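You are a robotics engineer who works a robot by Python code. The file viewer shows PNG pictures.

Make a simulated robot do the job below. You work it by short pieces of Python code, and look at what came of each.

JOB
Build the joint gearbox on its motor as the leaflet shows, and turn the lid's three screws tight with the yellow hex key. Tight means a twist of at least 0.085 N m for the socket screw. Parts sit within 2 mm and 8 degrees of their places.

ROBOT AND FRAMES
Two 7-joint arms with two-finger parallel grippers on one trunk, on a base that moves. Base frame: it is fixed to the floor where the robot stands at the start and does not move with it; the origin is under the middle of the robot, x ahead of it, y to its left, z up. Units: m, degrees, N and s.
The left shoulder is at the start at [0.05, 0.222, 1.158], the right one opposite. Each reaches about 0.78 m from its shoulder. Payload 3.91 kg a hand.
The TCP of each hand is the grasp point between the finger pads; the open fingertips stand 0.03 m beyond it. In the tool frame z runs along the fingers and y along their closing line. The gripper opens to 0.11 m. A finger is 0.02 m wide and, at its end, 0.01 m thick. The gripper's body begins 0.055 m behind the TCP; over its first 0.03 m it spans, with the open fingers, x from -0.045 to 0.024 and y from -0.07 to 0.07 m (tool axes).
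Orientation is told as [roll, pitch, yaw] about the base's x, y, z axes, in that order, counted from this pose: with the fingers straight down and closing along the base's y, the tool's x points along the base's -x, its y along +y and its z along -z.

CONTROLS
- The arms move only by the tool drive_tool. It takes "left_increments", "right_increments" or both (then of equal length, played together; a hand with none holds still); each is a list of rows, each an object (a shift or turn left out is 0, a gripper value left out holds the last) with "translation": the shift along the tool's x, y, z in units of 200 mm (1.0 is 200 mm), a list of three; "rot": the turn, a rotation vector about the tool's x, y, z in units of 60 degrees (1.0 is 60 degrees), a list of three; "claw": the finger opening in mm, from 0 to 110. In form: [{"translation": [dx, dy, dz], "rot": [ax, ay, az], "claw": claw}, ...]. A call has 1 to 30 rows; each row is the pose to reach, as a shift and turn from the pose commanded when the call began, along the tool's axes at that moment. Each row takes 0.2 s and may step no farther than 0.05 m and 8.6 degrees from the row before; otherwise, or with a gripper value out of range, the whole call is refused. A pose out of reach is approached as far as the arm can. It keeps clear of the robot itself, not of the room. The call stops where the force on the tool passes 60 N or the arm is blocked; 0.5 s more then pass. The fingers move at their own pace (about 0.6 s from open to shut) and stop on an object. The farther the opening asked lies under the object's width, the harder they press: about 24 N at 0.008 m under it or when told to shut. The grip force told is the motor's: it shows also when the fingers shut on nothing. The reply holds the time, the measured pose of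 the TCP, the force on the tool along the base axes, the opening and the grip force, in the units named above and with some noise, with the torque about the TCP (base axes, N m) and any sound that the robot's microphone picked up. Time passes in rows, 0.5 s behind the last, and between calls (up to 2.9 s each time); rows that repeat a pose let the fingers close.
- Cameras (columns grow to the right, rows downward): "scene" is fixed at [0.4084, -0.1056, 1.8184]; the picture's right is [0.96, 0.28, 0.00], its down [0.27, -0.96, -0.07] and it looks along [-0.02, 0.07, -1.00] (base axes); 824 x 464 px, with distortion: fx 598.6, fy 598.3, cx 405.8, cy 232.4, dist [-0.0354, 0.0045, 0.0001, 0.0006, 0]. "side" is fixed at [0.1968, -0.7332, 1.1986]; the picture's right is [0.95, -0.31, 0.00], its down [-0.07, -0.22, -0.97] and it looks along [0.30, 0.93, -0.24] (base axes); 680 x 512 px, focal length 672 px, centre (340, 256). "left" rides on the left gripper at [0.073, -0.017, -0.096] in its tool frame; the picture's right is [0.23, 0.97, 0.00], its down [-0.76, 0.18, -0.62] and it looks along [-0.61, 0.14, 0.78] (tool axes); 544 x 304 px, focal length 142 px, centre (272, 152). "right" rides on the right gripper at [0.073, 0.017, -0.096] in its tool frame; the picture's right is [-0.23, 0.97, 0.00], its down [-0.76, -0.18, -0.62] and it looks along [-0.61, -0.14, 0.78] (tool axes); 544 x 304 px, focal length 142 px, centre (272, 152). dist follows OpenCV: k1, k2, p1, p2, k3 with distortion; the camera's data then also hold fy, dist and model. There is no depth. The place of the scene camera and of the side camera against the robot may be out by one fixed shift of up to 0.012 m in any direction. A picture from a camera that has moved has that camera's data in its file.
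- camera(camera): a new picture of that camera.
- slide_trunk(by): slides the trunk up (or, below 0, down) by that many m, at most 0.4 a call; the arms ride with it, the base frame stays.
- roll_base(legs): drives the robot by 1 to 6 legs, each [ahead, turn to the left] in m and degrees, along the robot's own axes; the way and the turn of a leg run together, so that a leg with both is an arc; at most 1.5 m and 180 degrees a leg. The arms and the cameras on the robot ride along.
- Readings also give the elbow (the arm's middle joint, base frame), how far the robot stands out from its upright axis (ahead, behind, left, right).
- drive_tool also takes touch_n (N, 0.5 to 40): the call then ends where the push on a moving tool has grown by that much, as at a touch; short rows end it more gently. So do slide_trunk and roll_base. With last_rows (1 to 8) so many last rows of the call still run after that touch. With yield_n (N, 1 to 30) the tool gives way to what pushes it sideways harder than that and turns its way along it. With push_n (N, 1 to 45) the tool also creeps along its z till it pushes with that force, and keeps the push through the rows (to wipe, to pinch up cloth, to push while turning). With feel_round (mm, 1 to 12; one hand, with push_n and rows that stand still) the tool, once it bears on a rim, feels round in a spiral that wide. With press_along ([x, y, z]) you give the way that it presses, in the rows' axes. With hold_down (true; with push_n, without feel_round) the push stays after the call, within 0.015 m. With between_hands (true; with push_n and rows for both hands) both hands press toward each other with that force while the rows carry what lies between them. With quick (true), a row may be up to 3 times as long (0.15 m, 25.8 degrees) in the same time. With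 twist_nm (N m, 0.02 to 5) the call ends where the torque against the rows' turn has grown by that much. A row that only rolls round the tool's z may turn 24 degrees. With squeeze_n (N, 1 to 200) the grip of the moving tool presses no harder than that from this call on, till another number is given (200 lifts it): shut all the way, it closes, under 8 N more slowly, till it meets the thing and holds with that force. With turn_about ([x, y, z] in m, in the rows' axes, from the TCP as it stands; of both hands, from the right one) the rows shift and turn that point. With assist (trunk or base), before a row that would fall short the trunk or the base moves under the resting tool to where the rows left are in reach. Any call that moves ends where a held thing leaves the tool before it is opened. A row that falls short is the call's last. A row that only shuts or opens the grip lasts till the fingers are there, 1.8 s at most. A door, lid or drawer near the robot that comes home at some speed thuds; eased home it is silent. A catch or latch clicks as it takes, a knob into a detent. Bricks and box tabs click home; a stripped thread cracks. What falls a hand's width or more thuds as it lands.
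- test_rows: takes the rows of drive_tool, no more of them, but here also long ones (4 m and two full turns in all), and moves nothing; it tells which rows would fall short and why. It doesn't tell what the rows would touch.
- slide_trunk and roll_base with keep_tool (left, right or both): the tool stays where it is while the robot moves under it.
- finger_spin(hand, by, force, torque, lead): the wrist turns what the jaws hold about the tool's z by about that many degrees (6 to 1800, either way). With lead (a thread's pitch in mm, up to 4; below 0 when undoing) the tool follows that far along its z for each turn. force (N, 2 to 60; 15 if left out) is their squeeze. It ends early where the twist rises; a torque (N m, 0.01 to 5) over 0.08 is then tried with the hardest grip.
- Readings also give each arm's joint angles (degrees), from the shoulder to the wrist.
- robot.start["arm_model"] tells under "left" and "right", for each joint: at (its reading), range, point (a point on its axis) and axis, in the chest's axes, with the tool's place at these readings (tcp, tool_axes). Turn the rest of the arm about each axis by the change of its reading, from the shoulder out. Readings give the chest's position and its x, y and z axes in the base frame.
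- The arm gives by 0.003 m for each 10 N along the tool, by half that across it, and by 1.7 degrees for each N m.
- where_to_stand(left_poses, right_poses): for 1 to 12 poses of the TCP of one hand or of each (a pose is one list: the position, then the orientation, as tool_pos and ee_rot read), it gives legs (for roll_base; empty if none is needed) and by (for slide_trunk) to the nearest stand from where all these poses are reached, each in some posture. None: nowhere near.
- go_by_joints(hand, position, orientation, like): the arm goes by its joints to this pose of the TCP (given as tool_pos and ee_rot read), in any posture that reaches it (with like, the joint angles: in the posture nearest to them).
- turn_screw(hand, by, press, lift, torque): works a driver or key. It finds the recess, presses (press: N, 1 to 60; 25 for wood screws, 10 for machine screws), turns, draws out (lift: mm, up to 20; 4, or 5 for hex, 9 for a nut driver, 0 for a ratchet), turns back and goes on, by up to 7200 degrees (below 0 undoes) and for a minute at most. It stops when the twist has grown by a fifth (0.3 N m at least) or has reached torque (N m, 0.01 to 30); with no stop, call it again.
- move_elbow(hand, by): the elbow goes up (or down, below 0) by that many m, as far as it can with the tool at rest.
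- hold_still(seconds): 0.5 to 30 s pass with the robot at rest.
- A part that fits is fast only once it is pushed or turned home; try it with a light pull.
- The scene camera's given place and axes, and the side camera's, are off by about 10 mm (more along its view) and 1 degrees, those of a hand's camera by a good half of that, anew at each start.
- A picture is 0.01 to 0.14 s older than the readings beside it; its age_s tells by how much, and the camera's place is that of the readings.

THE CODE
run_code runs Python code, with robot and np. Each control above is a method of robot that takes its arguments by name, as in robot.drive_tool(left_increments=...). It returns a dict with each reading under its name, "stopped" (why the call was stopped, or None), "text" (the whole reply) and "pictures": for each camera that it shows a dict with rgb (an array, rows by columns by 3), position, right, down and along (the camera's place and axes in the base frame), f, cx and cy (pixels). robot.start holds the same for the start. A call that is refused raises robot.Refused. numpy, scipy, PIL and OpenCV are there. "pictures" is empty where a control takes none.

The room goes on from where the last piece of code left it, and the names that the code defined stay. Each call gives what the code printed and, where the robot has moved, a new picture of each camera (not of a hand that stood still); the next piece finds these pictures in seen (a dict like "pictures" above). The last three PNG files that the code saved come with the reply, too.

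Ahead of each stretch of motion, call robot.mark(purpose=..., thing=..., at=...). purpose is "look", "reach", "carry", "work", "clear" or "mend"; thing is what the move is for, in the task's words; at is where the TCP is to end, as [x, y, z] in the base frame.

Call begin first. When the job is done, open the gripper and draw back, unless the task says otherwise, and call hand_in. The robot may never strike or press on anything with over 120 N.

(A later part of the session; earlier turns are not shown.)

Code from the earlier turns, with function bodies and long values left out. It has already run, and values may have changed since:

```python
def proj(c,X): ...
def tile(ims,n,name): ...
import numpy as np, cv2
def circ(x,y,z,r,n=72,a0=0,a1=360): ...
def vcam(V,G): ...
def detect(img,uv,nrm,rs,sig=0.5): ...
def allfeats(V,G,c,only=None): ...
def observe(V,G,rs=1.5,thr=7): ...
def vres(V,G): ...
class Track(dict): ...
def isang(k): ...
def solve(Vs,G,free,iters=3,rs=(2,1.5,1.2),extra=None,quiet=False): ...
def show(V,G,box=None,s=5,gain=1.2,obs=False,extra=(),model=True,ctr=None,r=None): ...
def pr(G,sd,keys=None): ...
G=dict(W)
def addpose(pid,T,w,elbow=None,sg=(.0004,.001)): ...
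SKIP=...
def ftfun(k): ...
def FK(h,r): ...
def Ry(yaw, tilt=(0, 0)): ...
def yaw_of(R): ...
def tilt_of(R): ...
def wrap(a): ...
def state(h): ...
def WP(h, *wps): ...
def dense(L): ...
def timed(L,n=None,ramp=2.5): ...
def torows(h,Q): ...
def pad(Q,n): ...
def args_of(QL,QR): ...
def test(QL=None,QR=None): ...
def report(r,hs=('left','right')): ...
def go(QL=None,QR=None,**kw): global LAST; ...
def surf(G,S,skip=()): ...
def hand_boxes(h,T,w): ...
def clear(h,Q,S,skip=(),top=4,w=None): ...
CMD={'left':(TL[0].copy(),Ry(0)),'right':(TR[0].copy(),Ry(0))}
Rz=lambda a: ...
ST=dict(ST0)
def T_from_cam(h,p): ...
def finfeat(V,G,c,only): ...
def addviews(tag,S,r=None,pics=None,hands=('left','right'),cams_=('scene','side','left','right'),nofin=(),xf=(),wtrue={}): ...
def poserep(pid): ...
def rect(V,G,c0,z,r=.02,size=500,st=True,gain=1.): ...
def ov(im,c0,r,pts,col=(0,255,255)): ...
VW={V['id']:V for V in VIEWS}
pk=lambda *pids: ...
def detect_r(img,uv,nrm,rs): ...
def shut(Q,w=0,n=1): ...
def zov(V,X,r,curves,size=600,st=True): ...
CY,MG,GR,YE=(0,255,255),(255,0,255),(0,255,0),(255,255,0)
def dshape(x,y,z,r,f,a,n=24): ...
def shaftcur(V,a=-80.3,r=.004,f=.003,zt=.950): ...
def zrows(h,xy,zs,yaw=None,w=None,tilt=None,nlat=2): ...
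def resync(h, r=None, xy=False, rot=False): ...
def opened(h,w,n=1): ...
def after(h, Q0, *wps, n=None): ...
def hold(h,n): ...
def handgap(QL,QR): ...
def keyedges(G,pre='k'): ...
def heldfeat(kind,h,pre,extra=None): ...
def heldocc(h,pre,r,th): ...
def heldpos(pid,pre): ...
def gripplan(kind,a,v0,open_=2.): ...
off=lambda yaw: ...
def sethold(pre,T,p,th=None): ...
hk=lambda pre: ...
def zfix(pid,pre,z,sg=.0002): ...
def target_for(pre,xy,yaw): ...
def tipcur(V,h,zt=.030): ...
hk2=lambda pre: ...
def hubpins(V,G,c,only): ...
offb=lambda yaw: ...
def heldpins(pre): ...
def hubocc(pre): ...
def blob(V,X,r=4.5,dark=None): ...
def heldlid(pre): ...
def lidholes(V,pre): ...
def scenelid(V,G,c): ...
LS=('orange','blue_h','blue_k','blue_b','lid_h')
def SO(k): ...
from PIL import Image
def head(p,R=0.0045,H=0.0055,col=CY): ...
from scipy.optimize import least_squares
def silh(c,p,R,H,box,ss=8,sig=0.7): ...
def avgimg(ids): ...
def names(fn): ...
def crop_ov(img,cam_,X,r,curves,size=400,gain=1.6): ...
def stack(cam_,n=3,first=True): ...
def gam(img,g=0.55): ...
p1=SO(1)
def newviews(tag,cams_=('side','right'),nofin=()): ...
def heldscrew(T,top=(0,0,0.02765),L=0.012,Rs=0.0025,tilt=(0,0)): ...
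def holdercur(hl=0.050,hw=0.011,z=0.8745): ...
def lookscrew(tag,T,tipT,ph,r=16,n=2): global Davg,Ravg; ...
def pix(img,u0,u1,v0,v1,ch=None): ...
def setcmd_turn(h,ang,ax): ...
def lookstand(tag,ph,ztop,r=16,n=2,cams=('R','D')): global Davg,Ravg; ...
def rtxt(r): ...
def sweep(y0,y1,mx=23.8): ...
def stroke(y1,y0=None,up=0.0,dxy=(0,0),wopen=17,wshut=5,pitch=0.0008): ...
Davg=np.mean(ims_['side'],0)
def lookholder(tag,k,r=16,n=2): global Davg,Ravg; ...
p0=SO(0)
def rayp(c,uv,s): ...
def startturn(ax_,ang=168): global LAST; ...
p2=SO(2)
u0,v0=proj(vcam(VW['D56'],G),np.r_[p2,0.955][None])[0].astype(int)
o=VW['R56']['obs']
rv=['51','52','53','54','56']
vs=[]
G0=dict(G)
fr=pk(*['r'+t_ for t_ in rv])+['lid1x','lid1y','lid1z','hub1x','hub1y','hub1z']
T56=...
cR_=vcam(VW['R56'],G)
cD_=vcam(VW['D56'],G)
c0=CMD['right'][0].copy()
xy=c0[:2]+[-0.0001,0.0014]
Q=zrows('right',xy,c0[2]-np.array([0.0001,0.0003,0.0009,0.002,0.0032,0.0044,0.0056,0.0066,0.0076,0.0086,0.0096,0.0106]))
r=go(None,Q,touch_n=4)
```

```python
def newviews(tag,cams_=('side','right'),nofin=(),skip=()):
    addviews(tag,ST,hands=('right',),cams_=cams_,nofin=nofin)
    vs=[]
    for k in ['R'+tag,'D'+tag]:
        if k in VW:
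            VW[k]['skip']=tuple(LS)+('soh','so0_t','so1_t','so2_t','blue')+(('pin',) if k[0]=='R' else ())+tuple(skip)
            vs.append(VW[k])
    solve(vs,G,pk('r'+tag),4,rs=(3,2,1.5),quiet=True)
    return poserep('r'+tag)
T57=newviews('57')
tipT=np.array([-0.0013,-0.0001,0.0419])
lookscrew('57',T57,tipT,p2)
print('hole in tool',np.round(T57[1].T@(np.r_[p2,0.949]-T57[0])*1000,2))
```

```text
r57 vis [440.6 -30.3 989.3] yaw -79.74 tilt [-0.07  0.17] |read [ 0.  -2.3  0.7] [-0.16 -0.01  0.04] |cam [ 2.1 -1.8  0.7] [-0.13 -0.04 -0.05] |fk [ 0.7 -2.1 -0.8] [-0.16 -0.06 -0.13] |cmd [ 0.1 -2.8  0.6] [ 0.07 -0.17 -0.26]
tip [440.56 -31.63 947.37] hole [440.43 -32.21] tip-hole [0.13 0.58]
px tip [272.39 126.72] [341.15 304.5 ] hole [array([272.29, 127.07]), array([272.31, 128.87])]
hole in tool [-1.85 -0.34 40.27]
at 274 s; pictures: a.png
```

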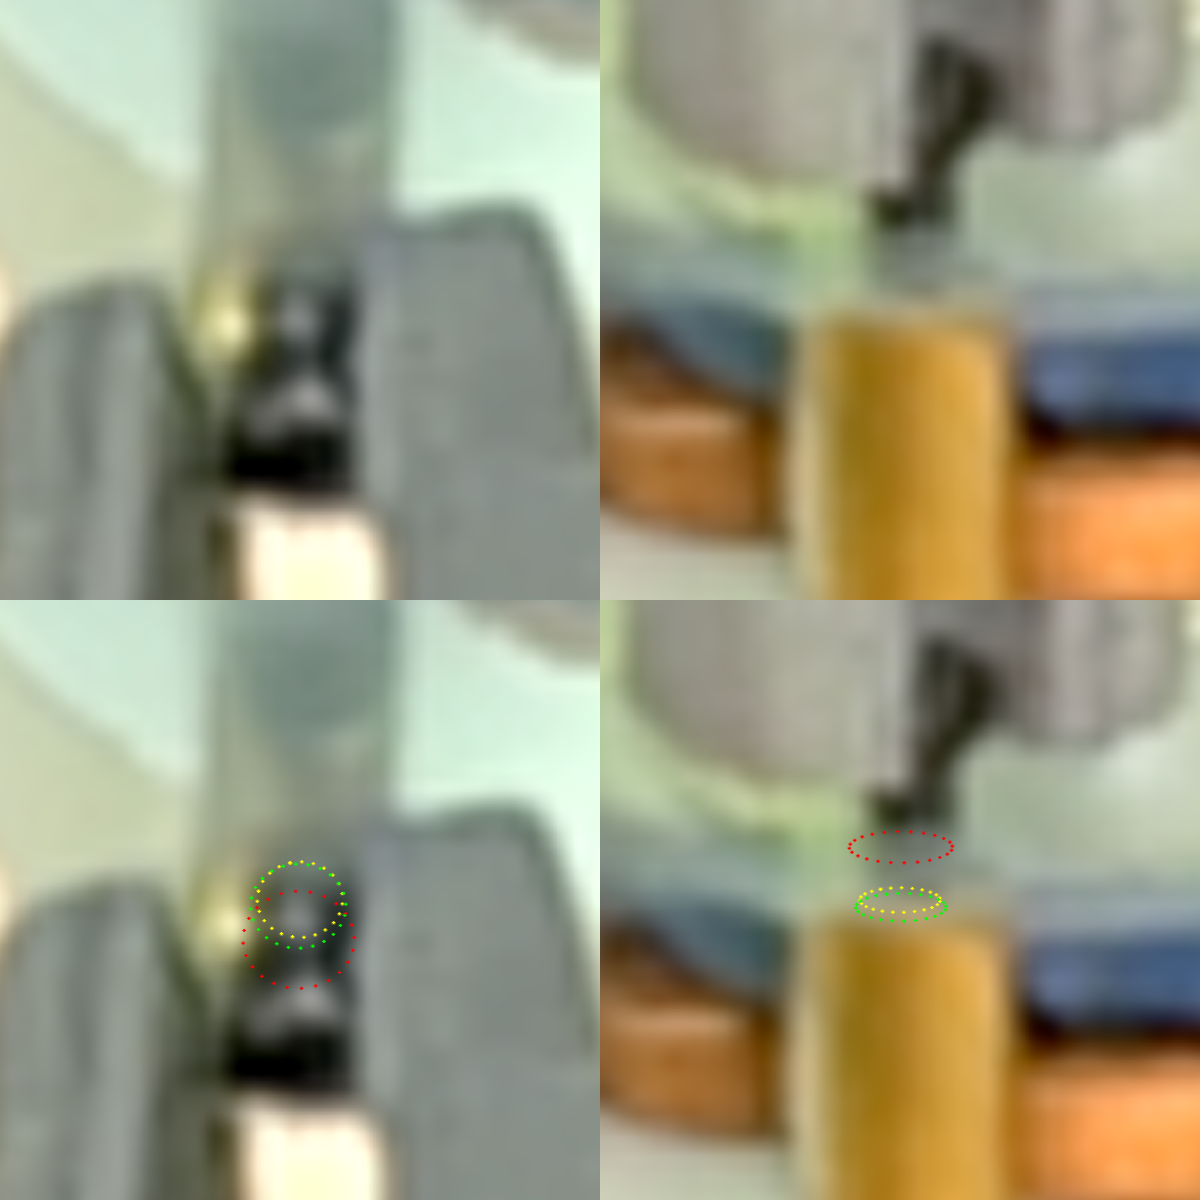

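```python
robot.mark(purpose='work',thing='third socket screw',at=[float(p2[0]),float(p2[1]),0.986])
ax_=np.array([-0.0012,-0.0001,0])
r=startturn(ax_)
if r['stopped'] is None and np.linalg.norm(r['right_force'])<10:
    F=np.array(r['right_force'])
    dxy=(CMD['right'][1]@ax_)[:2]+0.00012*F[:2]; print(dxy*1000, state('right'))
    ok=True
    for i in range(3):
        Q=stroke(-251,45,up=0.0003 if i==0 else 0.0001,dxy=dxy if i==0 else (0,0))
        r=go(None,Q,squeeze_n=200)
        if r['stopped'] is not None or np.linalg.norm(r['right_force'])>9 or abs(r['right_torque'][2])>0.08: ok=False;break
    if ok: r=go(None,opened('right',17))
```

```text
time_s: 276.3
right_tool_pos: [0.4406, -0.0337, 0.9891]
right_ee_rot: [0.2, 0.3, 112.0]
right_force: [0.3, -0.7, 4.8]
right_torque: [0.0, 0.01, 0.01]
right_width: 0.0087
right_grasp_force: 23.9
right_joint angles: [85.1, 19.2, -84.8, 92.2, -94.5, 94.1, 140.6]
right joints allow a turn about the tool's z of: [30.0, -310.0]
trunk travel left (down, up): [-0.426, 0.057]
[-0.32080953  1.06608128] [   0.441095     -0.03545827    0.98766    -248.            0.           -0.            0.        ]
t 283.1 stopped: None
right pos [ 0.4411 -0.0337  0.9873] rpy [0.5, 0.4, 109.1] F [-2.9, -1.3, 0.4] M [-0.03, 0.1, 0.01] w 0.0087 g 13.8 | meas-cmd [ 0.3  0.7 -0. ] [-0.54  0.34  0.1 ] fk-cmd [ 0.5  1.3 -0.6] q [84.5, 18.8, -84.7, 91.7, -94.9, 94.2, 143.4]
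  > right joints allow a turn about the tool's z of: [30.0, -310.0]
t 290.3 stopped: None
right pos [ 0.4406 -0.0334  0.9872] rpy [0.4, 0.1, 109.2] F [-3.5, -1.7, 2.7] M [-0.02, 0.15, 0.03] w 0.0086 g 11.5 | meas-cmd [-0.2  1.   0.5] [-0.23  0.35  0.2 ] fk-cmd [-0.4  1.6 -1.1] q [86.1, 19.0, -86.1, 91.9, -93.4, 93.1, 143.5]
  > right joints allow a turn about the tool's z of: [30.0, -310.0]
t 297.9 stopped: None
right pos [ 0.4409 -0.0328  0.9856] rpy [0.1, 0.2, 108.8] F [-2.5, -1.6, 0.3] M [-0.03, 0.09, 0.01] w 0.0085 g 15.8 | meas-cmd [ 0.1  1.6 -0.6] [-0.22  0.03 -0.2 ] fk-cmd [ 0.1  2.4 -0.3] q [85.5, 19.1, -86.1, 92.1, -94.2, 92.8, 144.0]
  > right joints allow a turn about the tool's z of: [30.0, -310.0]
t 298.6 stopped: None
right pos [ 0.4422 -0.0323  0.9848] rpy [0.2, 0.2, 109.3] F [-0.6, 0.2, 0.9] M [0.02, 0.01, -0.01] w 0.0167 g 0.1 | meas-cmd [ 1.4  2.1 -1.4] [-0.25  0.12  0.3 ] fk-cmd [0.9 2.8 0. ] q [85.5, 19.0, -86.0, 91.9, -94.2, 92.9, 143.4]
  > right joints allow a turn about the tool's z of: [30.0, -310.0]
at 299 s; pictures: scene, right, side
```

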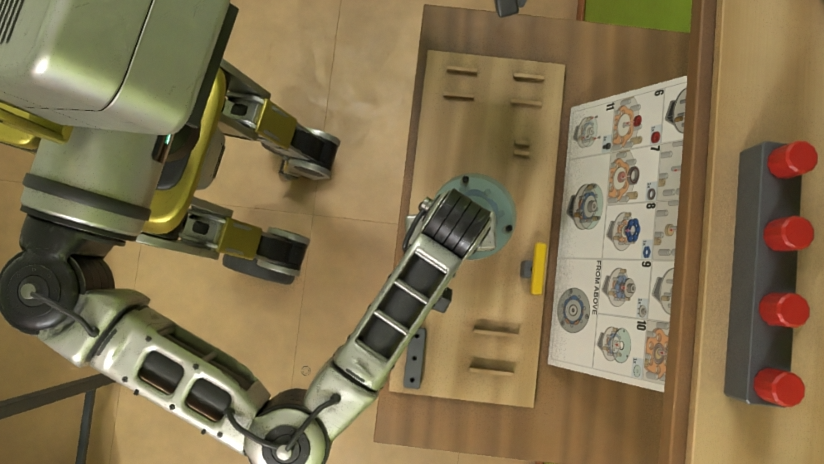

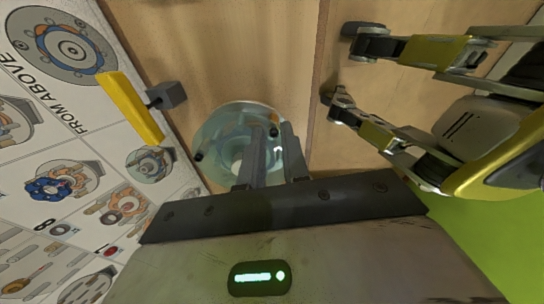

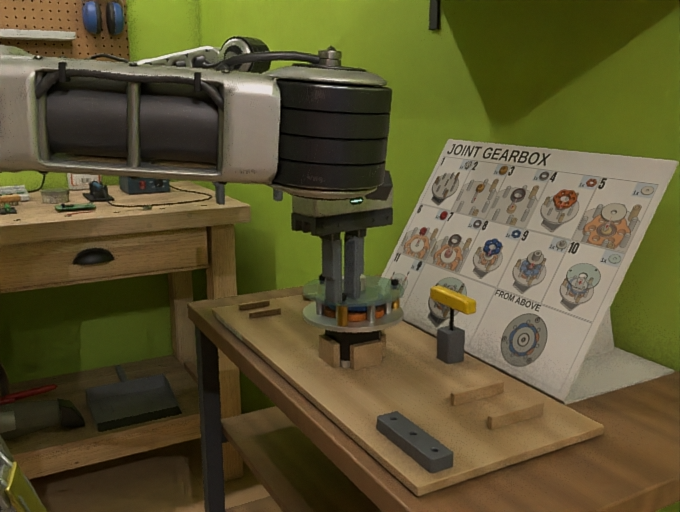

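```python
T58=newviews('58')
zt=0.9631-0.0008*(168+3*296)/360; print(zt)
print('hole in tool',np.round(T58[1].T@(np.r_[p2,zt]-T58[0])*1000,2))
lookstand('58',p2,zt)
pix(Davg,u0-8,u0+8,288,308,1)
```

```text
r58 vis [442.3 -32.7 985.6] yaw 109.37 tilt [-0.12  0.24] |read [-0.1  0.4 -0.8] [-0.14 -0.12 -0.07] |cam [ 0.6  1.4 -0.5] [-0.23 -0.23 -0.19] |fk [-0.6  1.1  0.6] [-0.12 -0.19 -0.12] |cmd [-1.5 -1.7  0.6] [ 0.11 -0.24 -0.37]
0.9607533333333332
hole in tool [-1.08  1.51 24.87]
px top [274.08 134.63] [341.19 293.64]
    333 334 335 336 337 338 339 340 341 342 343 344 345 346 347 348
288  54  60  64  67  67  63  69  66  61  78  74  52  47  43  45  45
289  55  60  64  66  66  64  68  65  60  74  76  53  46  45  45  46
290  55  60  64  67  66  65  66  65  61  69  67  50  45  43  45  47
291  55  60  63  66  68  66  64  63  63  69  63  50  45  43  44  44
292  54  58  63  67  68  66  66  64  65  63  53  46  44  42  40  42
293  54  57  63  68  66  65  70  68  67  37  28  33  35  33  34  38
294  53  57  64  66  64  63  69  65  64  32  27  25  28  27  31  36
295  51  57  64  67  66  63  66  60  62  37  26  22  20  23  32  37
296  50  55  64  68  65  62  65  62  61  33  22  20  16  27  39  39
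297  50  56  64  67  64  62  63  62  61  30  20  19  18  37  53  48
298  50  56  64  65  64  61  60  60  62  31  18  17  22  46  60  57
299  50  56  63  65  63  61  60  59  64  30  15  15  27  48  58  58
300  49  55  62  63  62  58  58  54  59  29  17  24  46  59  61  59
301  48  55  61  63  58  51  55  53  53  37  36  40  56  63  63  62
302  47  54  61  64  60  56  55  52  51  41  44  49  55  62  68  69
303  46  48  56  66  66  60  54  45  44  44  47  50  55  60  69  71
304  45  47  53  61  66  70  65  54  50  51  50  55  59  62  63  61
305  35  38  45  54  55  61  59  54  50  53  53  56  59  58  57  57
306  27  27  33  49  50  47  44  43  47  52  51  54  54  54  54  53
307  27  24  29  49  53  47  41  41  47  52  55  61  64  60  51  40
at 299 s; pictures: a.png
```

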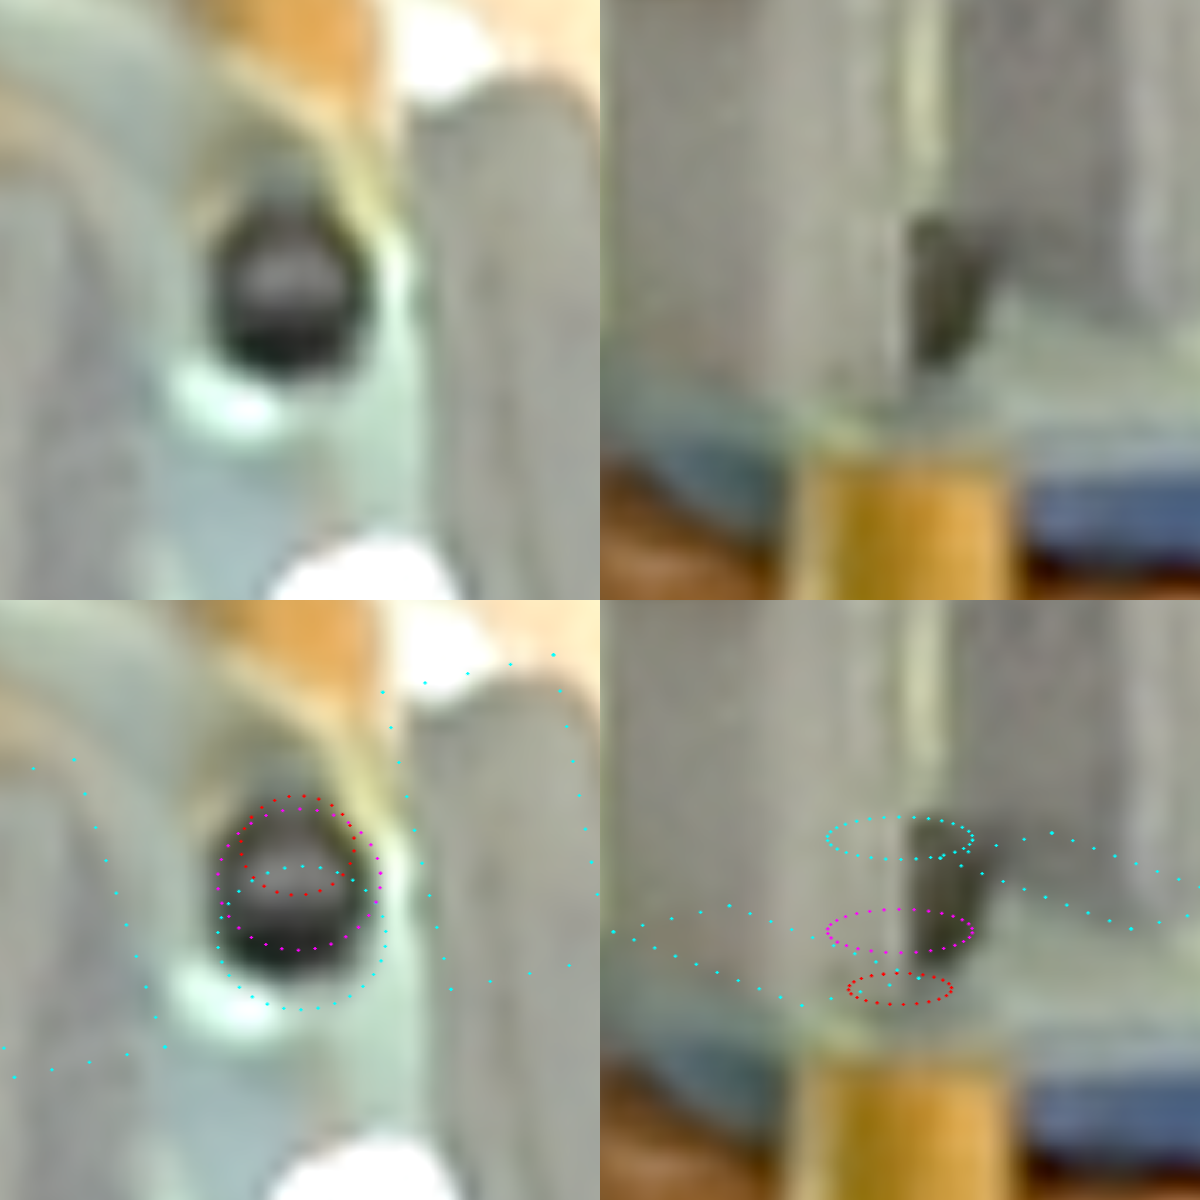

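```python
for i in range(3):
    Q=stroke(-251,45,up=0.0010 if i==0 else 0.00065,dxy=(-0.0007,-0.0003) if i==0 else (0,0))
    r=go(None,Q)
    if r['stopped'] is not None or np.linalg.norm(r['right_force'])>9 or abs(r['right_torque'][2])>0.08: print('halt');break
```

```text
t 305.7 stopped: None
right pos [ 0.4405 -0.0343  0.9851] rpy [0.0, 0.2, 108.8] F [0.5, -2.3, -0.1] M [-0.04, -0.01, -0.02] w 0.0088 g 11.7 | meas-cmd [ 0.4  0.4 -1.4] [-0.19 -0.06 -0.2 ] fk-cmd [ 1.3 -0.5 -0.8] q [86.6, 19.4, -86.3, 92.6, -93.3, 92.8, 144.1]
  > right joints allow a turn about the tool's z of: [30.0, -310.0]
t 313.0 stopped: None
right pos [ 0.4397 -0.0326  0.9857] rpy [0.0, 0.1, 109.2] F [-0.4, -0.5, 0.4] M [-0.04, 0.01, 0.01] w 0.0088 g 11.7 | meas-cmd [-0.4  2.1 -0.8] [-0.09 -0.03  0.2 ] fk-cmd [ 0.5  0.1 -1.6] q [83.7, 19.1, -82.8, 92.6, -95.8, 95.5, 143.7]
  > right joints allow a turn about the tool's z of: [30.0, -310.0]
t 320.3 stopped: None
right pos [ 0.4398 -0.0343  0.9873] rpy [-0.1, 0.0, 109.1] F [-0.1, 0.2, 2.0] M [0.06, 0.0, 0.13] w 0.0083 g 11.2 | meas-cmd [-0.3  0.4  0.8] [ 0.03 -0.09  0.1 ] fk-cmd [ 1.2 -0.5 -0.1] q [82.1, 19.1, -80.5, 92.7, -97.3, 97.1, 143.5]
  > right joints allow a turn about the tool's z of: [30.0, -310.0]
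halt
at 320 s; pictures: scene, right, side
```

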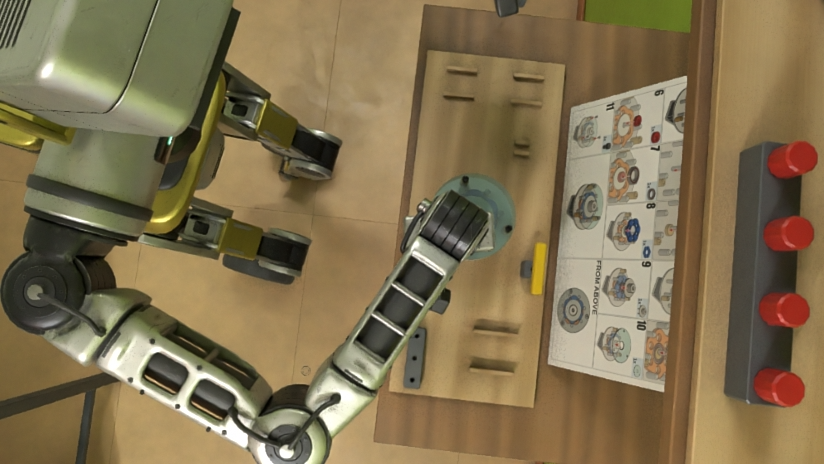

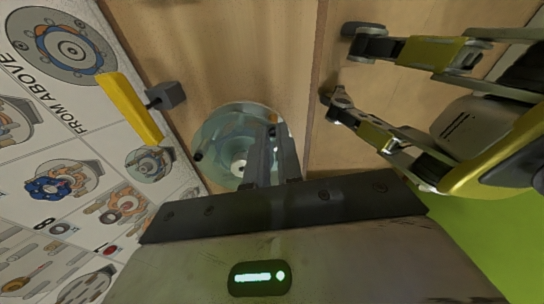

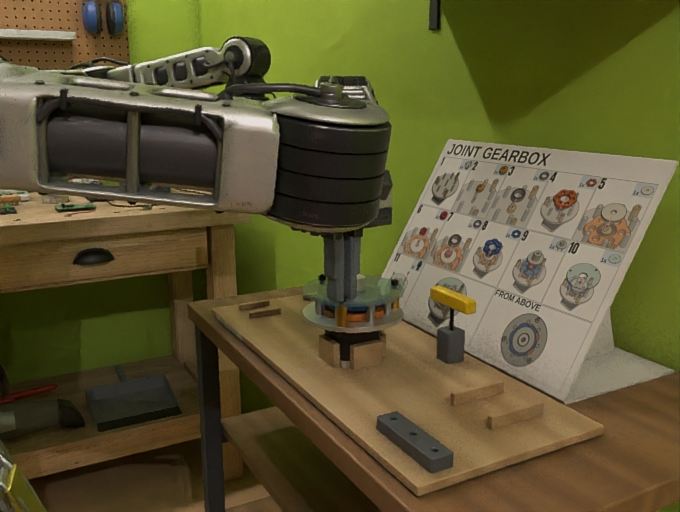

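```python
ke=keyedges(G); print(type(ke), len(ke), type(ke[0]), np.shape(ke[0][0]) if isinstance(ke[0],tuple) else np.shape(ke[0]))
def keycur(G):
    cur=[(e[0] if isinstance(e,tuple) else e,CY) for e in keyedges(G)]
    cur.append((np.linspace([G['kx'],G['ky'],0.90],[G['kx'],G['ky'],0.932],20),MG))
    return cur
ims=[]
Xk=np.array([G['kx'],G['ky'],0.925])
for vid,r_ in [('R56',45),('R57',45),('R58',50),('R54',50),('D57',40),('S55',34)]:
    V=VW[vid]; ims.append(crop_ov(gam(V['img'].astype(float),0.8),vcam(V,G),Xk,r_,keycur(G),size=560,gain=1.3))
tile(ims,3,'a.png')
```

```text
<class 'numpy.ndarray'> 120 <class 'numpy.ndarray'> (3,)
Traceback (most recent call last):
  File "code156", line 9, in <module>
    V=VW[vid]; ims.append(crop_ov(gam(V['img'].astype(float),0.8),vcam(V,G),Xk,r_,keycur(G),size=560,gain=1.3))
                          ~~~~~~~^^^^^^^^^^^^^^^^^^^^^^^^^^^^^^^^^^^^^^^^^^^^^^^^^^^^^^^^^^^^^^^^^^^^^^^^^^^^^
  File "code100", line 9, in crop_ov
    for w_ in q: cv2.circle(im,(int(round(w_[0]*16)),int(round(w_[1]*16))),16,tuple(int(v) for v in col),-1,cv2.LINE_AA,4)
                                          ~~^^^
IndexError: invalid index to scalar variable.
at 320 s; pictures: none, as the robot has not moved
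```

```python
def keycur(G):
    return [(keyedges(G),CY),(np.linspace([G['kx'],G['ky'],0.90],[G['kx'],G['ky'],0.932],20),MG)]
ims=[]
for vid,r_ in [('R56',45),('R57',45),('R58',50),('R54',50),('D57',40),('S55',34)]:
    V=VW[vid]; ims.append(crop_ov(gam(V['img'].astype(float),0.8),vcam(V,G),Xk,r_,keycur(G),size=560,gain=1.3))
tile(ims,3,'a.png')
```

```text
at 320 s; pictures: a.png
```

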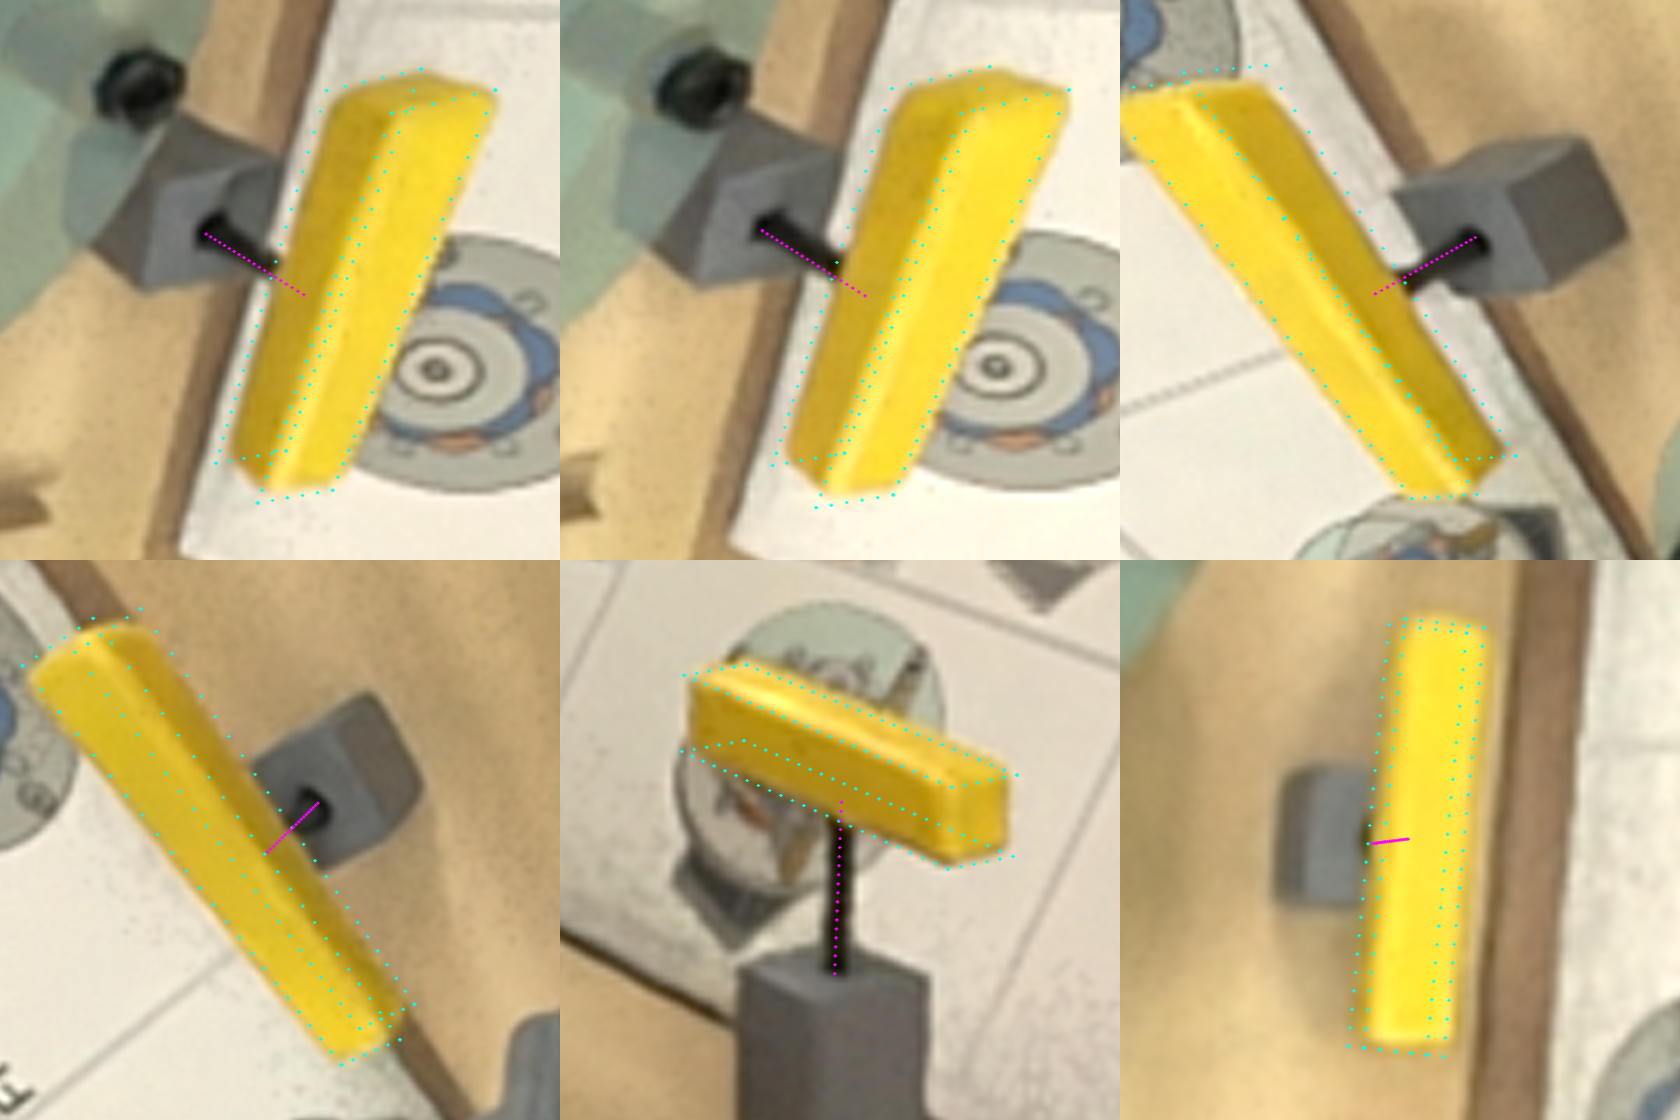

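```python
from scipy.ndimage import map_coordinates
def ridge(V,A,B,n=8,hw=5.0,img=None):
    c_=vcam(V,G); g=(V['img'].astype(float) if img is None else img).max(2)
    P=np.linspace(A,B,n); uv=proj(c_,P); t=uv[-1]-uv[0]; t/=np.linalg.norm(t); nn=np.array([-t[1],t[0]])
    s=np.arange(-hw,hw+0.01,0.1); out=[]
    for q,X in zip(uv,P):
        pts=q[None]+s[:,None]*nn-0.5
        pr_=map_coordinates(g,[pts[:,1],pts[:,0]],order=3)
        i=np.argmin(pr_); lo=pr_[i]
        L=pr_[:i].max() if i>0 else lo; R=pr_[i:].max()
        if min(L,R)-lo<25: continue
        jl=i
        while jl>0 and pr_[jl]<(L+lo)/2: jl-=1
        jr=i
        while jr<len(s)-1 and pr_[jr]<(R+lo)/2: jr+=1
        out.append((X[2],q+nn*(s[jl]+s[jr])/2,nn,s[jr]-s[jl]))
    return c_,out
obsK=[]
k0=np.array([0.5848,-0.0328])
for vid,z0,z1 in [('R56',0.906,0.920),('R57',0.906,0.920),('R58',0.906,0.920),('D57',0.906,0.926),('D53',0.906,0.926),('D40',0.906,0.926),('R54',0.904,0.909)]:
    c_,o=ridge(VW[vid],np.r_[k0,z0],np.r_[k0,z1]); print(vid,len(o),np.round([x[3] for x in o],1))
    obsK+= [(c_,)+x+(vid,) for x in o]
def fk_(p):
    return np.array([(proj(c_,np.r_[p[:2]+p[2:4]*(z-0.915),z][None])[0]-q)@nn for c_,z,q,nn,w,vid in obsK])
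s_=least_squares(lambda p:np.r_[fk_(p),p[2:]/0.03],np.r_[k0,0,0],x_scale=[1e-3,1e-3,1e-2,1e-2],loss='soft_l1',f_scale=0.3)
print(np.round(s_.x[:2]*1000,2),np.degrees(s_.x[2:]))
e=fk_(s_.x)
for vid in sorted(set(x[-1] for x in obsK)): print(vid,np.round([a for a,x in zip(e,obsK) if x[-1]==vid],2))
```

```text
R56 8 [4.9 4.7 4.6 4.2 4.  4.4 4.4 4.5]
R57 8 [4.6 4.4 4.5 4.7 5.3 5.3 5.  4.8]
R58 7 [5.6 5.2 5.  5.2 4.9 4.5 4.7]
D57 8 [4.6 4.1 4.  3.8 3.8 3.9 3.6 3.5]
D53 8 [4.1 3.8 4.2 4.2 3.8 4.  3.7 3.6]
D40 8 [4.  3.5 4.2 3.9 4.1 4.  3.7 3.6]
R54 7 [7.4 7.3 7.2 7.  6.9 6.7 6.5]
[584.75 -32.11] [0.38255028 0.26469251]
D40 [ 0.27  0.42 -0.02  0.14 -0.05 -0.19 -0.03  0.02]
D53 [ 0.22  0.27 -0.02 -0.01 -0.1  -0.19 -0.03 -0.08]
D57 [-0.03  0.12 -0.12 -0.21 -0.2  -0.24 -0.08 -0.13]
R54 [-0.32 -0.27 -0.22 -0.22 -0.18 -0.18 -0.08]
R56 [-0.22 -0.24 -0.21 -0.23 -0.34 -0.06  0.02 -0.15]
R57 [ 0.32  0.3   0.13 -0.19  0.3   0.38  0.11  0.09]
R58 [0.18 0.17 0.17 0.45 0.29 0.49 0.48]
at 320 s; pictures: none, as the robot has not moved
```

```python
robot.mark(purpose='mend',thing='third socket screw',at=[float(p2[0]),float(p2[1]),0.987])
q=state('right'); q[6]=0; Q=[q.copy()]
for yw in sweep(q[3],-80.1):
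    qq=q.copy(); qq[3]=yw; qq[2]+=0.0004+0.0008*(yw-q[3])/360*0.9; Q.append(qq)
Q=np.array(Q); Q[1:,2]-=0.0004*(1-np.linspace(0.3,1,len(Q)-1))
r=go(None,Q)
```

```text
t 322.5 stopped: None
right pos [ 0.4403 -0.0336  0.986 ] rpy [0.0, 0.0, -80.0] F [0.4, -0.9, 2.9] M [-0.03, -0.02, -0.05] w 0.0079 g 24.1 | meas-cmd [ 0.2  1.1 -1.3] [0.  0.  0.1] fk-cmd [ 0.4  0.2 -1.2] q [85.6, 19.3, -85.0, 92.6, -94.0, 93.8, -27.2]
  > right joints allow a turn about the tool's z of: [200.0, -140.0]
at 323 s; pictures: scene, right, side
```

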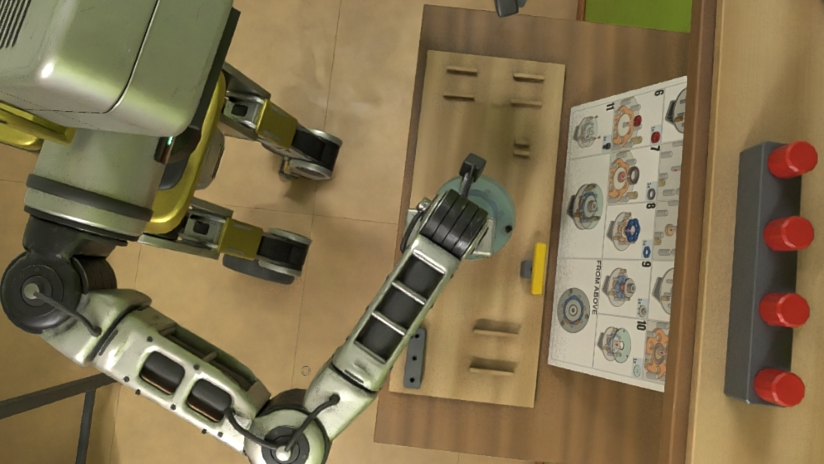

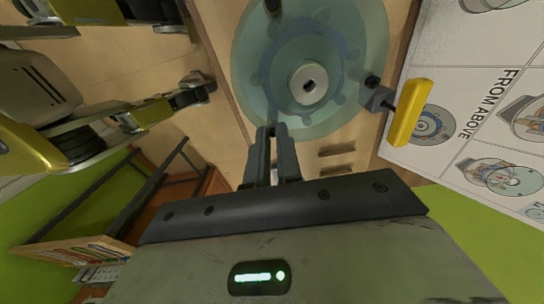

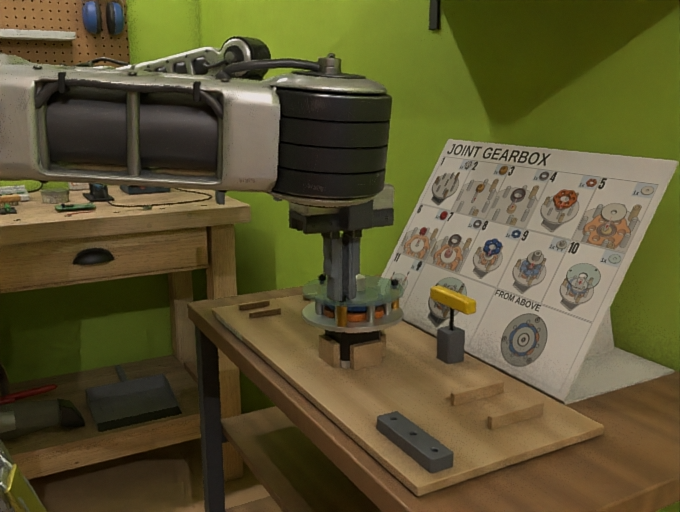

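```python
kxy=np.array([0.58485,-0.03205])
robot.mark(purpose='reach',thing='yellow hex key',at=[float(kxy[0]),float(kxy[1]),0.940])
Qa=opened('right',19)
tx,ty=kxy+[0.0004,-0.0022]
Q=after('right',Qa,dict(z=1.008,w=24,r=0.012),dict(p=(tx,ty,1.006),w=32,r=0.025),dict(z=0.962),n=11)
print(np.round(Q,4)); print(clear('right',Q,ST,())); print(test(None,Q)['text'])
r=go(None,Q)
```

```text
[[  0.4401  -0.0347   0.9873 -80.1      0.      -0.      19.    ]
 [  0.4401  -0.0347   0.992  -80.1      0.       0.      20.1342]
 [  0.4432  -0.0347   1.0051 -80.1      0.       0.      23.4817]
 [  0.4645  -0.0346   1.0077 -80.1      0.       0.      25.3471]
 [  0.4876  -0.0345   1.0073 -80.1      0.       0.      26.618 ]
 [  0.5106  -0.0345   1.007  -80.1      0.       0.      27.889 ]
 [  0.5337  -0.0344   1.0067 -80.1      0.       0.      29.16  ]
 [  0.5568  -0.0343   1.0064 -80.1      0.       0.      30.431 ]
 [  0.5784  -0.0343   1.0004 -80.1      0.       0.      31.625 ]
 [  0.5852  -0.0342   0.9803 -80.1      0.       0.      32.    ]
 [  0.5852  -0.0342   0.9665 -80.1      0.       0.      32.    ]
 [  0.5852  -0.0342   0.962  -80.1      0.       0.      32.    ]]
[('key', 6.9, 'row', 9, 'box', 3), ('so2', 10.5, 'row', 0, 'box', 0), ('hubb', 22.4, 'row', 1, 'box', 0), ('pin0', 31.6, 'row', 5, 'box', 3)]
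every row is in reach
every row is in reach
t 325.7 stopped: None
right pos [ 0.5845 -0.0315  0.9614] rpy [-0.1, -0.3, -80.0] F [-0.7, 0.6, 0.9] M [0.01, -0.01, 0.03] w 0.0309 g 0.1 | meas-cmd [-0.7  2.8 -0.6] [-0.31  0.05  0.1 ] fk-cmd [ 0.8  1.6 -0.7] q [85.9, -2.1, -86.5, 35.9, -95.6, 89.0, -62.2]
  > right joints allow a turn about the tool's z of: [230.0, -110.0]
at 326 s; pictures: scene, right, side
```

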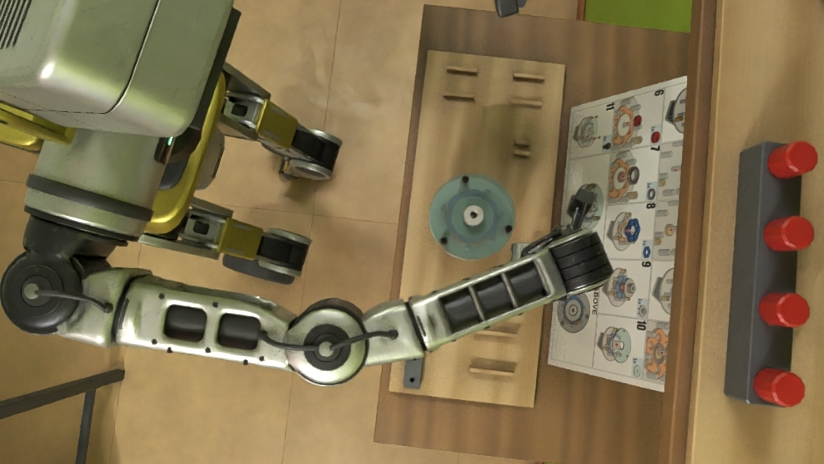

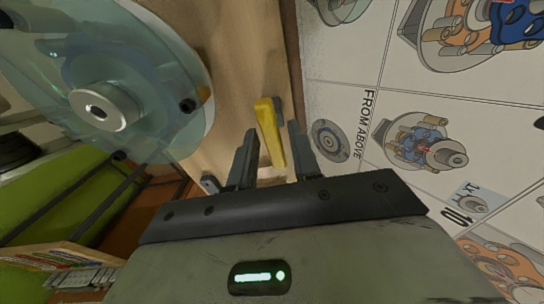

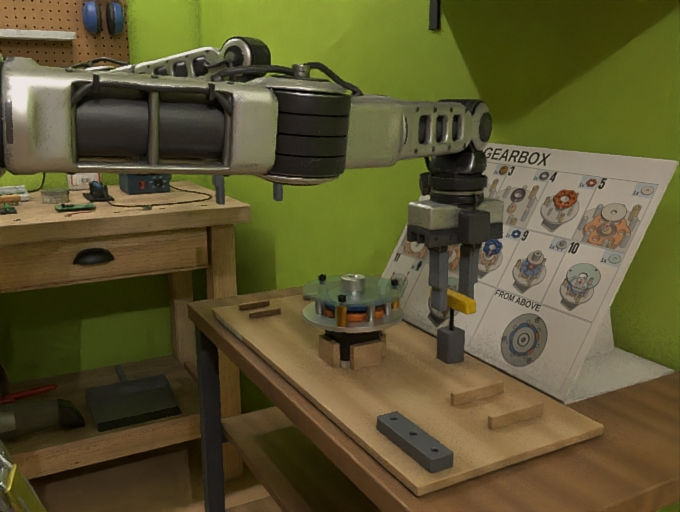

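```python
G['kx'],G['ky']=kxy
T59=newviews('59',cams_=('scene','side','right'))
print('key top in tool',np.round(T59[1].T@(np.r_[kxy,0.9465]-T59[0])*1000,2))
Ravg=stack('right',2); Davg=stack('side',2)
cR_=vcam(VW['R59'],G); cD_=vcam(VW['D59'],G)
ims=[crop_ov(gam(Ravg,0.8),cR_,np.r_[kxy,0.94],50,keycur(G),size=800,gain=1.3),crop_ov(gam(Davg,0.8),cD_,np.r_[kxy,0.93],45,keycur(G)+tipcur(VW['D59'],'right'),size=800,gain=1.3)]
tile(ims,2,'a.png')
PP=[p0,p1,p2]
ims=[]
for p in PP: ims.append(crop_ov(gam(Davg,0.8),cD_,np.r_[p,0.955],12,[],size=450,gain=1.6))
for p in PP: ims.append(crop_ov(gam(Davg,0.8),cD_,np.r_[p,0.955],12,[(circ(*p,0.9585,0.0045,n=30),CY),(circ(*p,0.9522,0.0045,n=30),MG)],size=450,gain=1.6))
tile(ims,3,'b.png')
```

```text
r59 vis [585.3 -29.5 961.2] yaw -79.92 tilt [-0.37  0.07] |read [-0.8 -2.   0.2] [ 0.05 -0.02 -0.08] |cam [ 1.3 -2.   0. ] [ 0.   -0.07 -0.08] |fk [ 0.8 -3.1  0.1] [ 0.06 -0.06  0.05] |cmd [-0.  -4.7  0.8] [ 0.37 -0.07 -0.18]
key top in tool [-2.32 -0.83 14.68]
at 326 s; pictures: a.png, b.png
```

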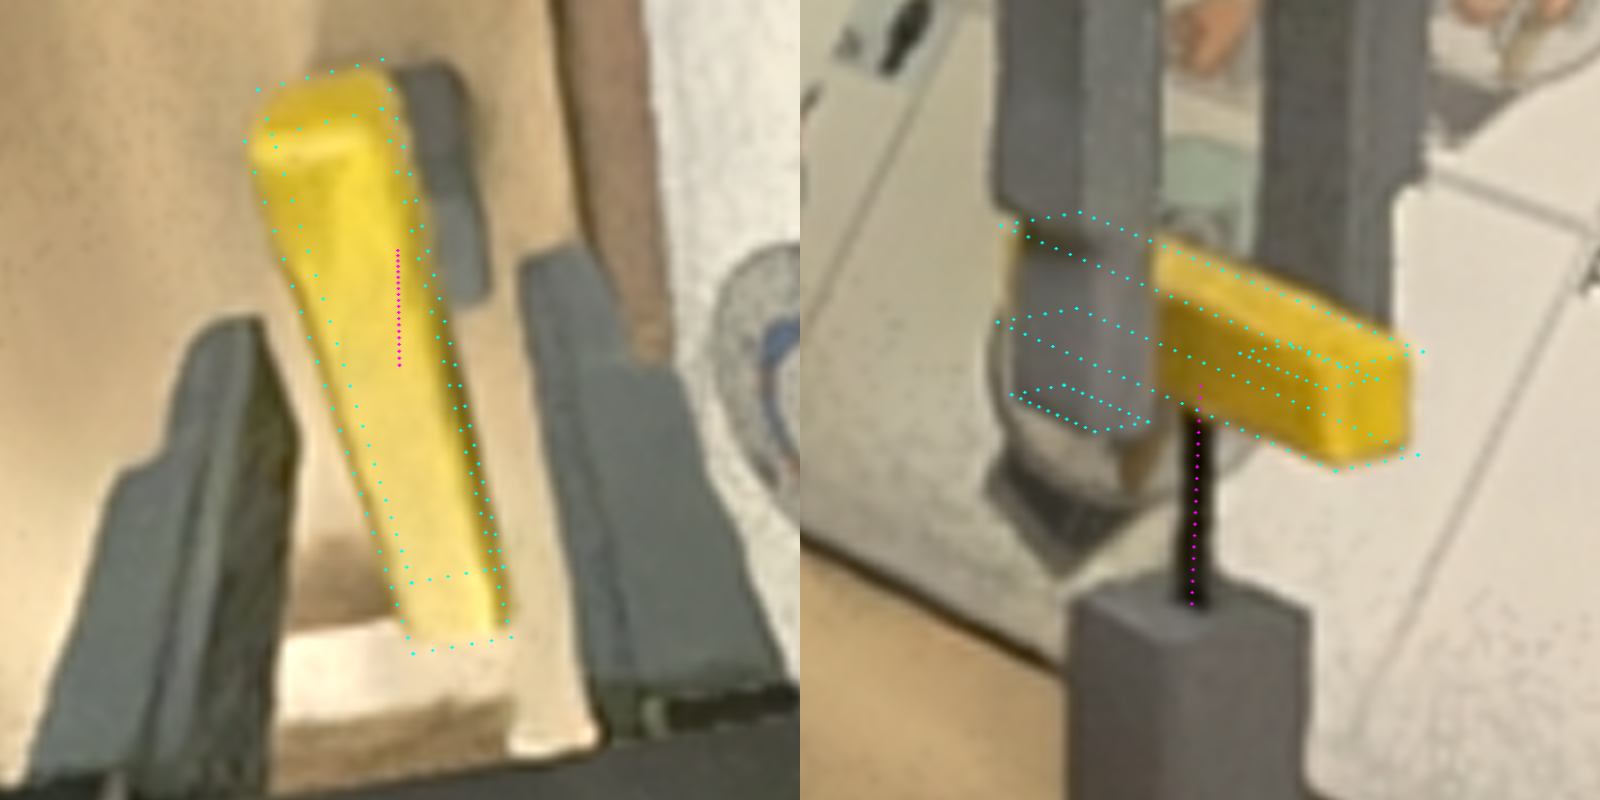

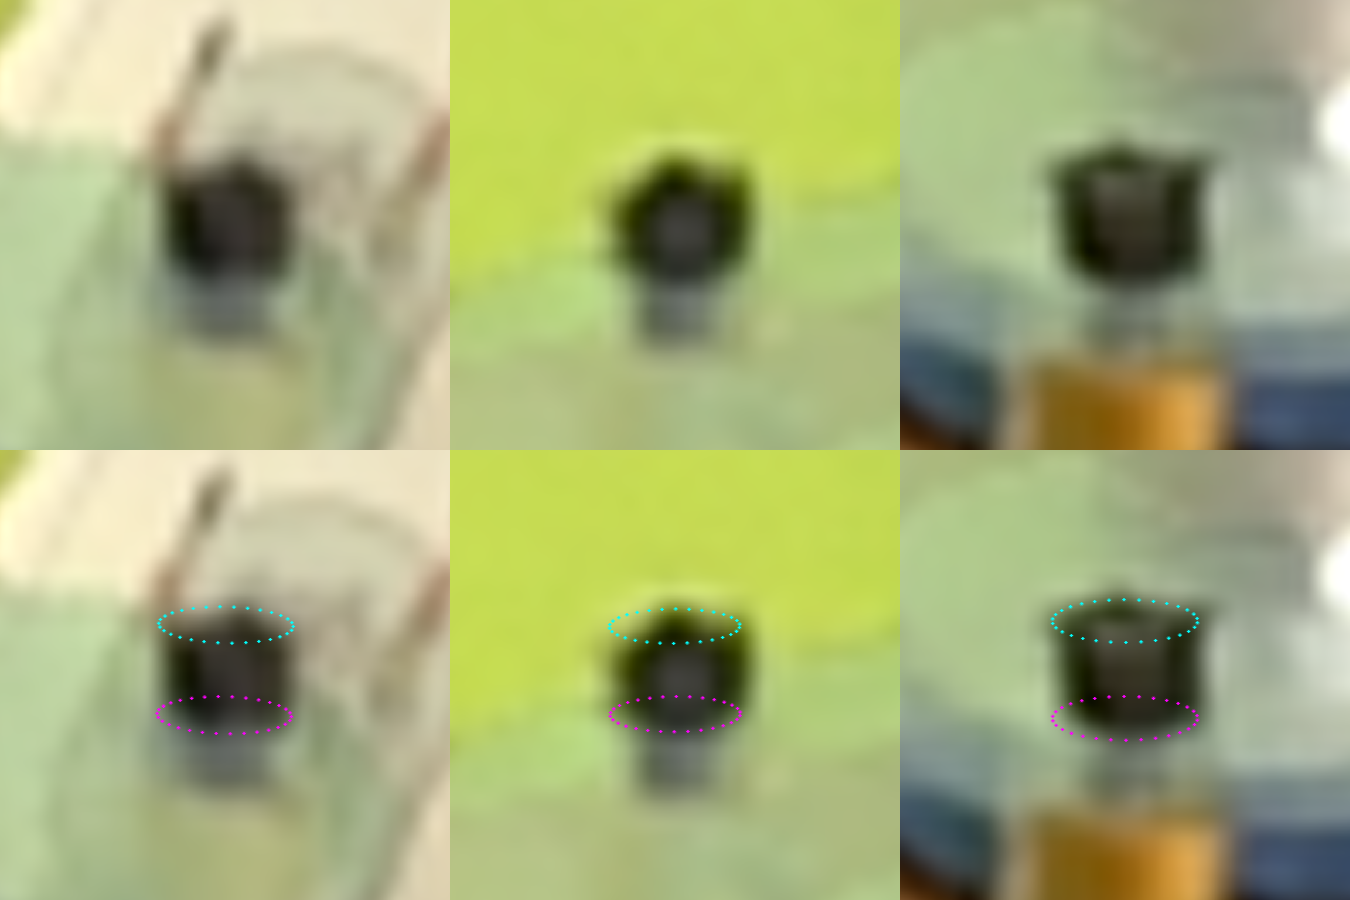

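```python
d=T59[1]@np.array([-0.0016,-0.0007,0]); d[2]=0.940-T59[0][2]; print(d*1000)
tg=CMD['right'][0]+d
Q=zrows('right',tg[:2],[0.958,0.951,0.945,tg[2]+0.001,tg[2]],w=22,tilt=(0.25,0))
print(test(None,Q)['text'])
r=go(None,Q,touch_n=6)
```

```text
[ -0.409178    -1.69777642 -21.16000176]
every row is in reach
every row is in reach
t 327.2 stopped: None
right pos [ 0.5847 -0.0344  0.9407] rpy [-0.1, 0.2, -79.8] F [-0.7, 0.2, -0.5] M [-0.01, 0.05, 0.0] w 0.0219 g 0.0 | meas-cmd [-0.1  1.5 -0.1] [-0.07  0.13  0.3 ] fk-cmd [ 1.2  2.1 -1.1] q [86.1, -1.6, -92.6, 35.9, -90.0, 85.4, -62.5]
  > right joints allow a turn about the tool's z of: [230.0, -110.0]
at 327 s; pictures: scene, right, side
```

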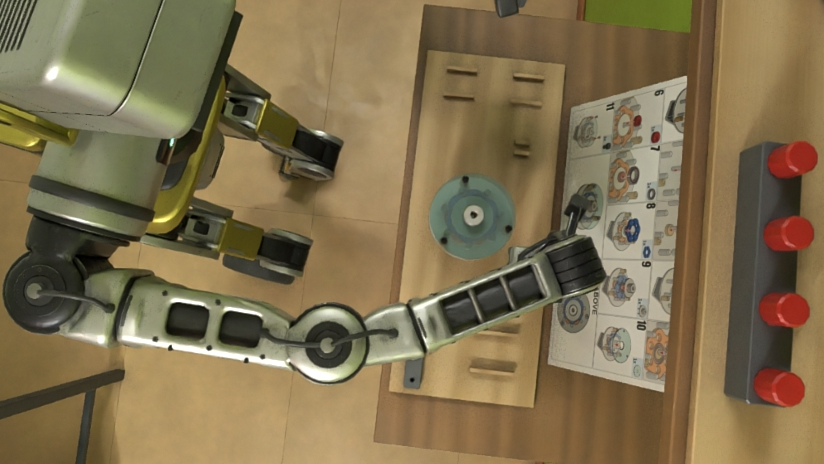

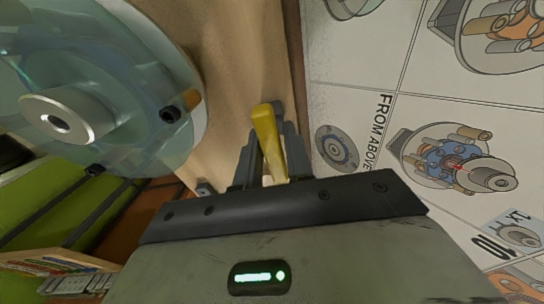

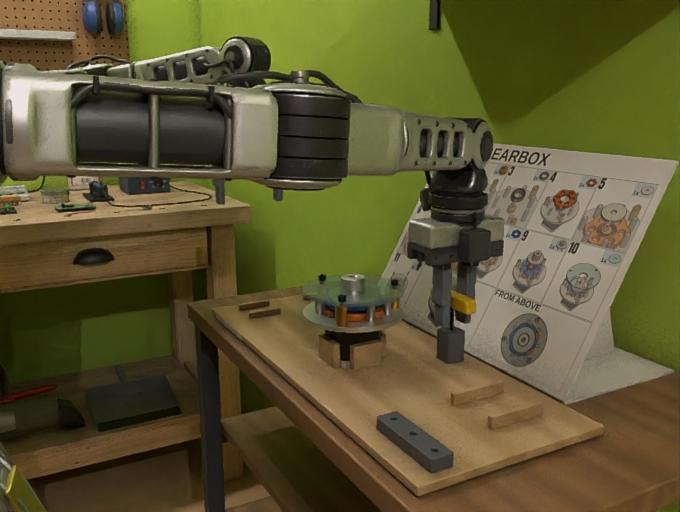

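```python
T60=newviews('60')
print('key top in tool',np.round(T60[1].T@(np.r_[kxy,0.9465]-T60[0])*1000,2))
Ravg=stack('right',1); Davg=stack('side',1)
cR_=vcam(VW['R60'],G); cD_=vcam(VW['D60'],G)
ims=[crop_ov(gam(Ravg,0.8),cR_,np.r_[kxy,0.94],55,keycur(G),size=800,gain=1.3),crop_ov(gam(Davg,0.8),cD_,np.r_[kxy,0.93],45,keycur(G)+tipcur(VW['D60'],'right'),size=800,gain=1.3)]
tile(ims,2,'a.png')
```

```text
r60 vis [585.2 -32.4 939.8] yaw -79.94 tilt [0.25 0.39] |read [-0.5 -2.   0.9] [-0.07 -0.26  0.14] |cam [ 1.5 -2.3  1. ] [-0.1  -0.2  -0.04] |fk [ 0.8 -1.4 -0.1] [-0.05 -0.2   0.01] |cmd [-0.4 -3.5  1.1] [-0.   -0.39 -0.16]
key top in tool [ 0.5  -0.36 -6.72]
at 327 s; pictures: a.png
```

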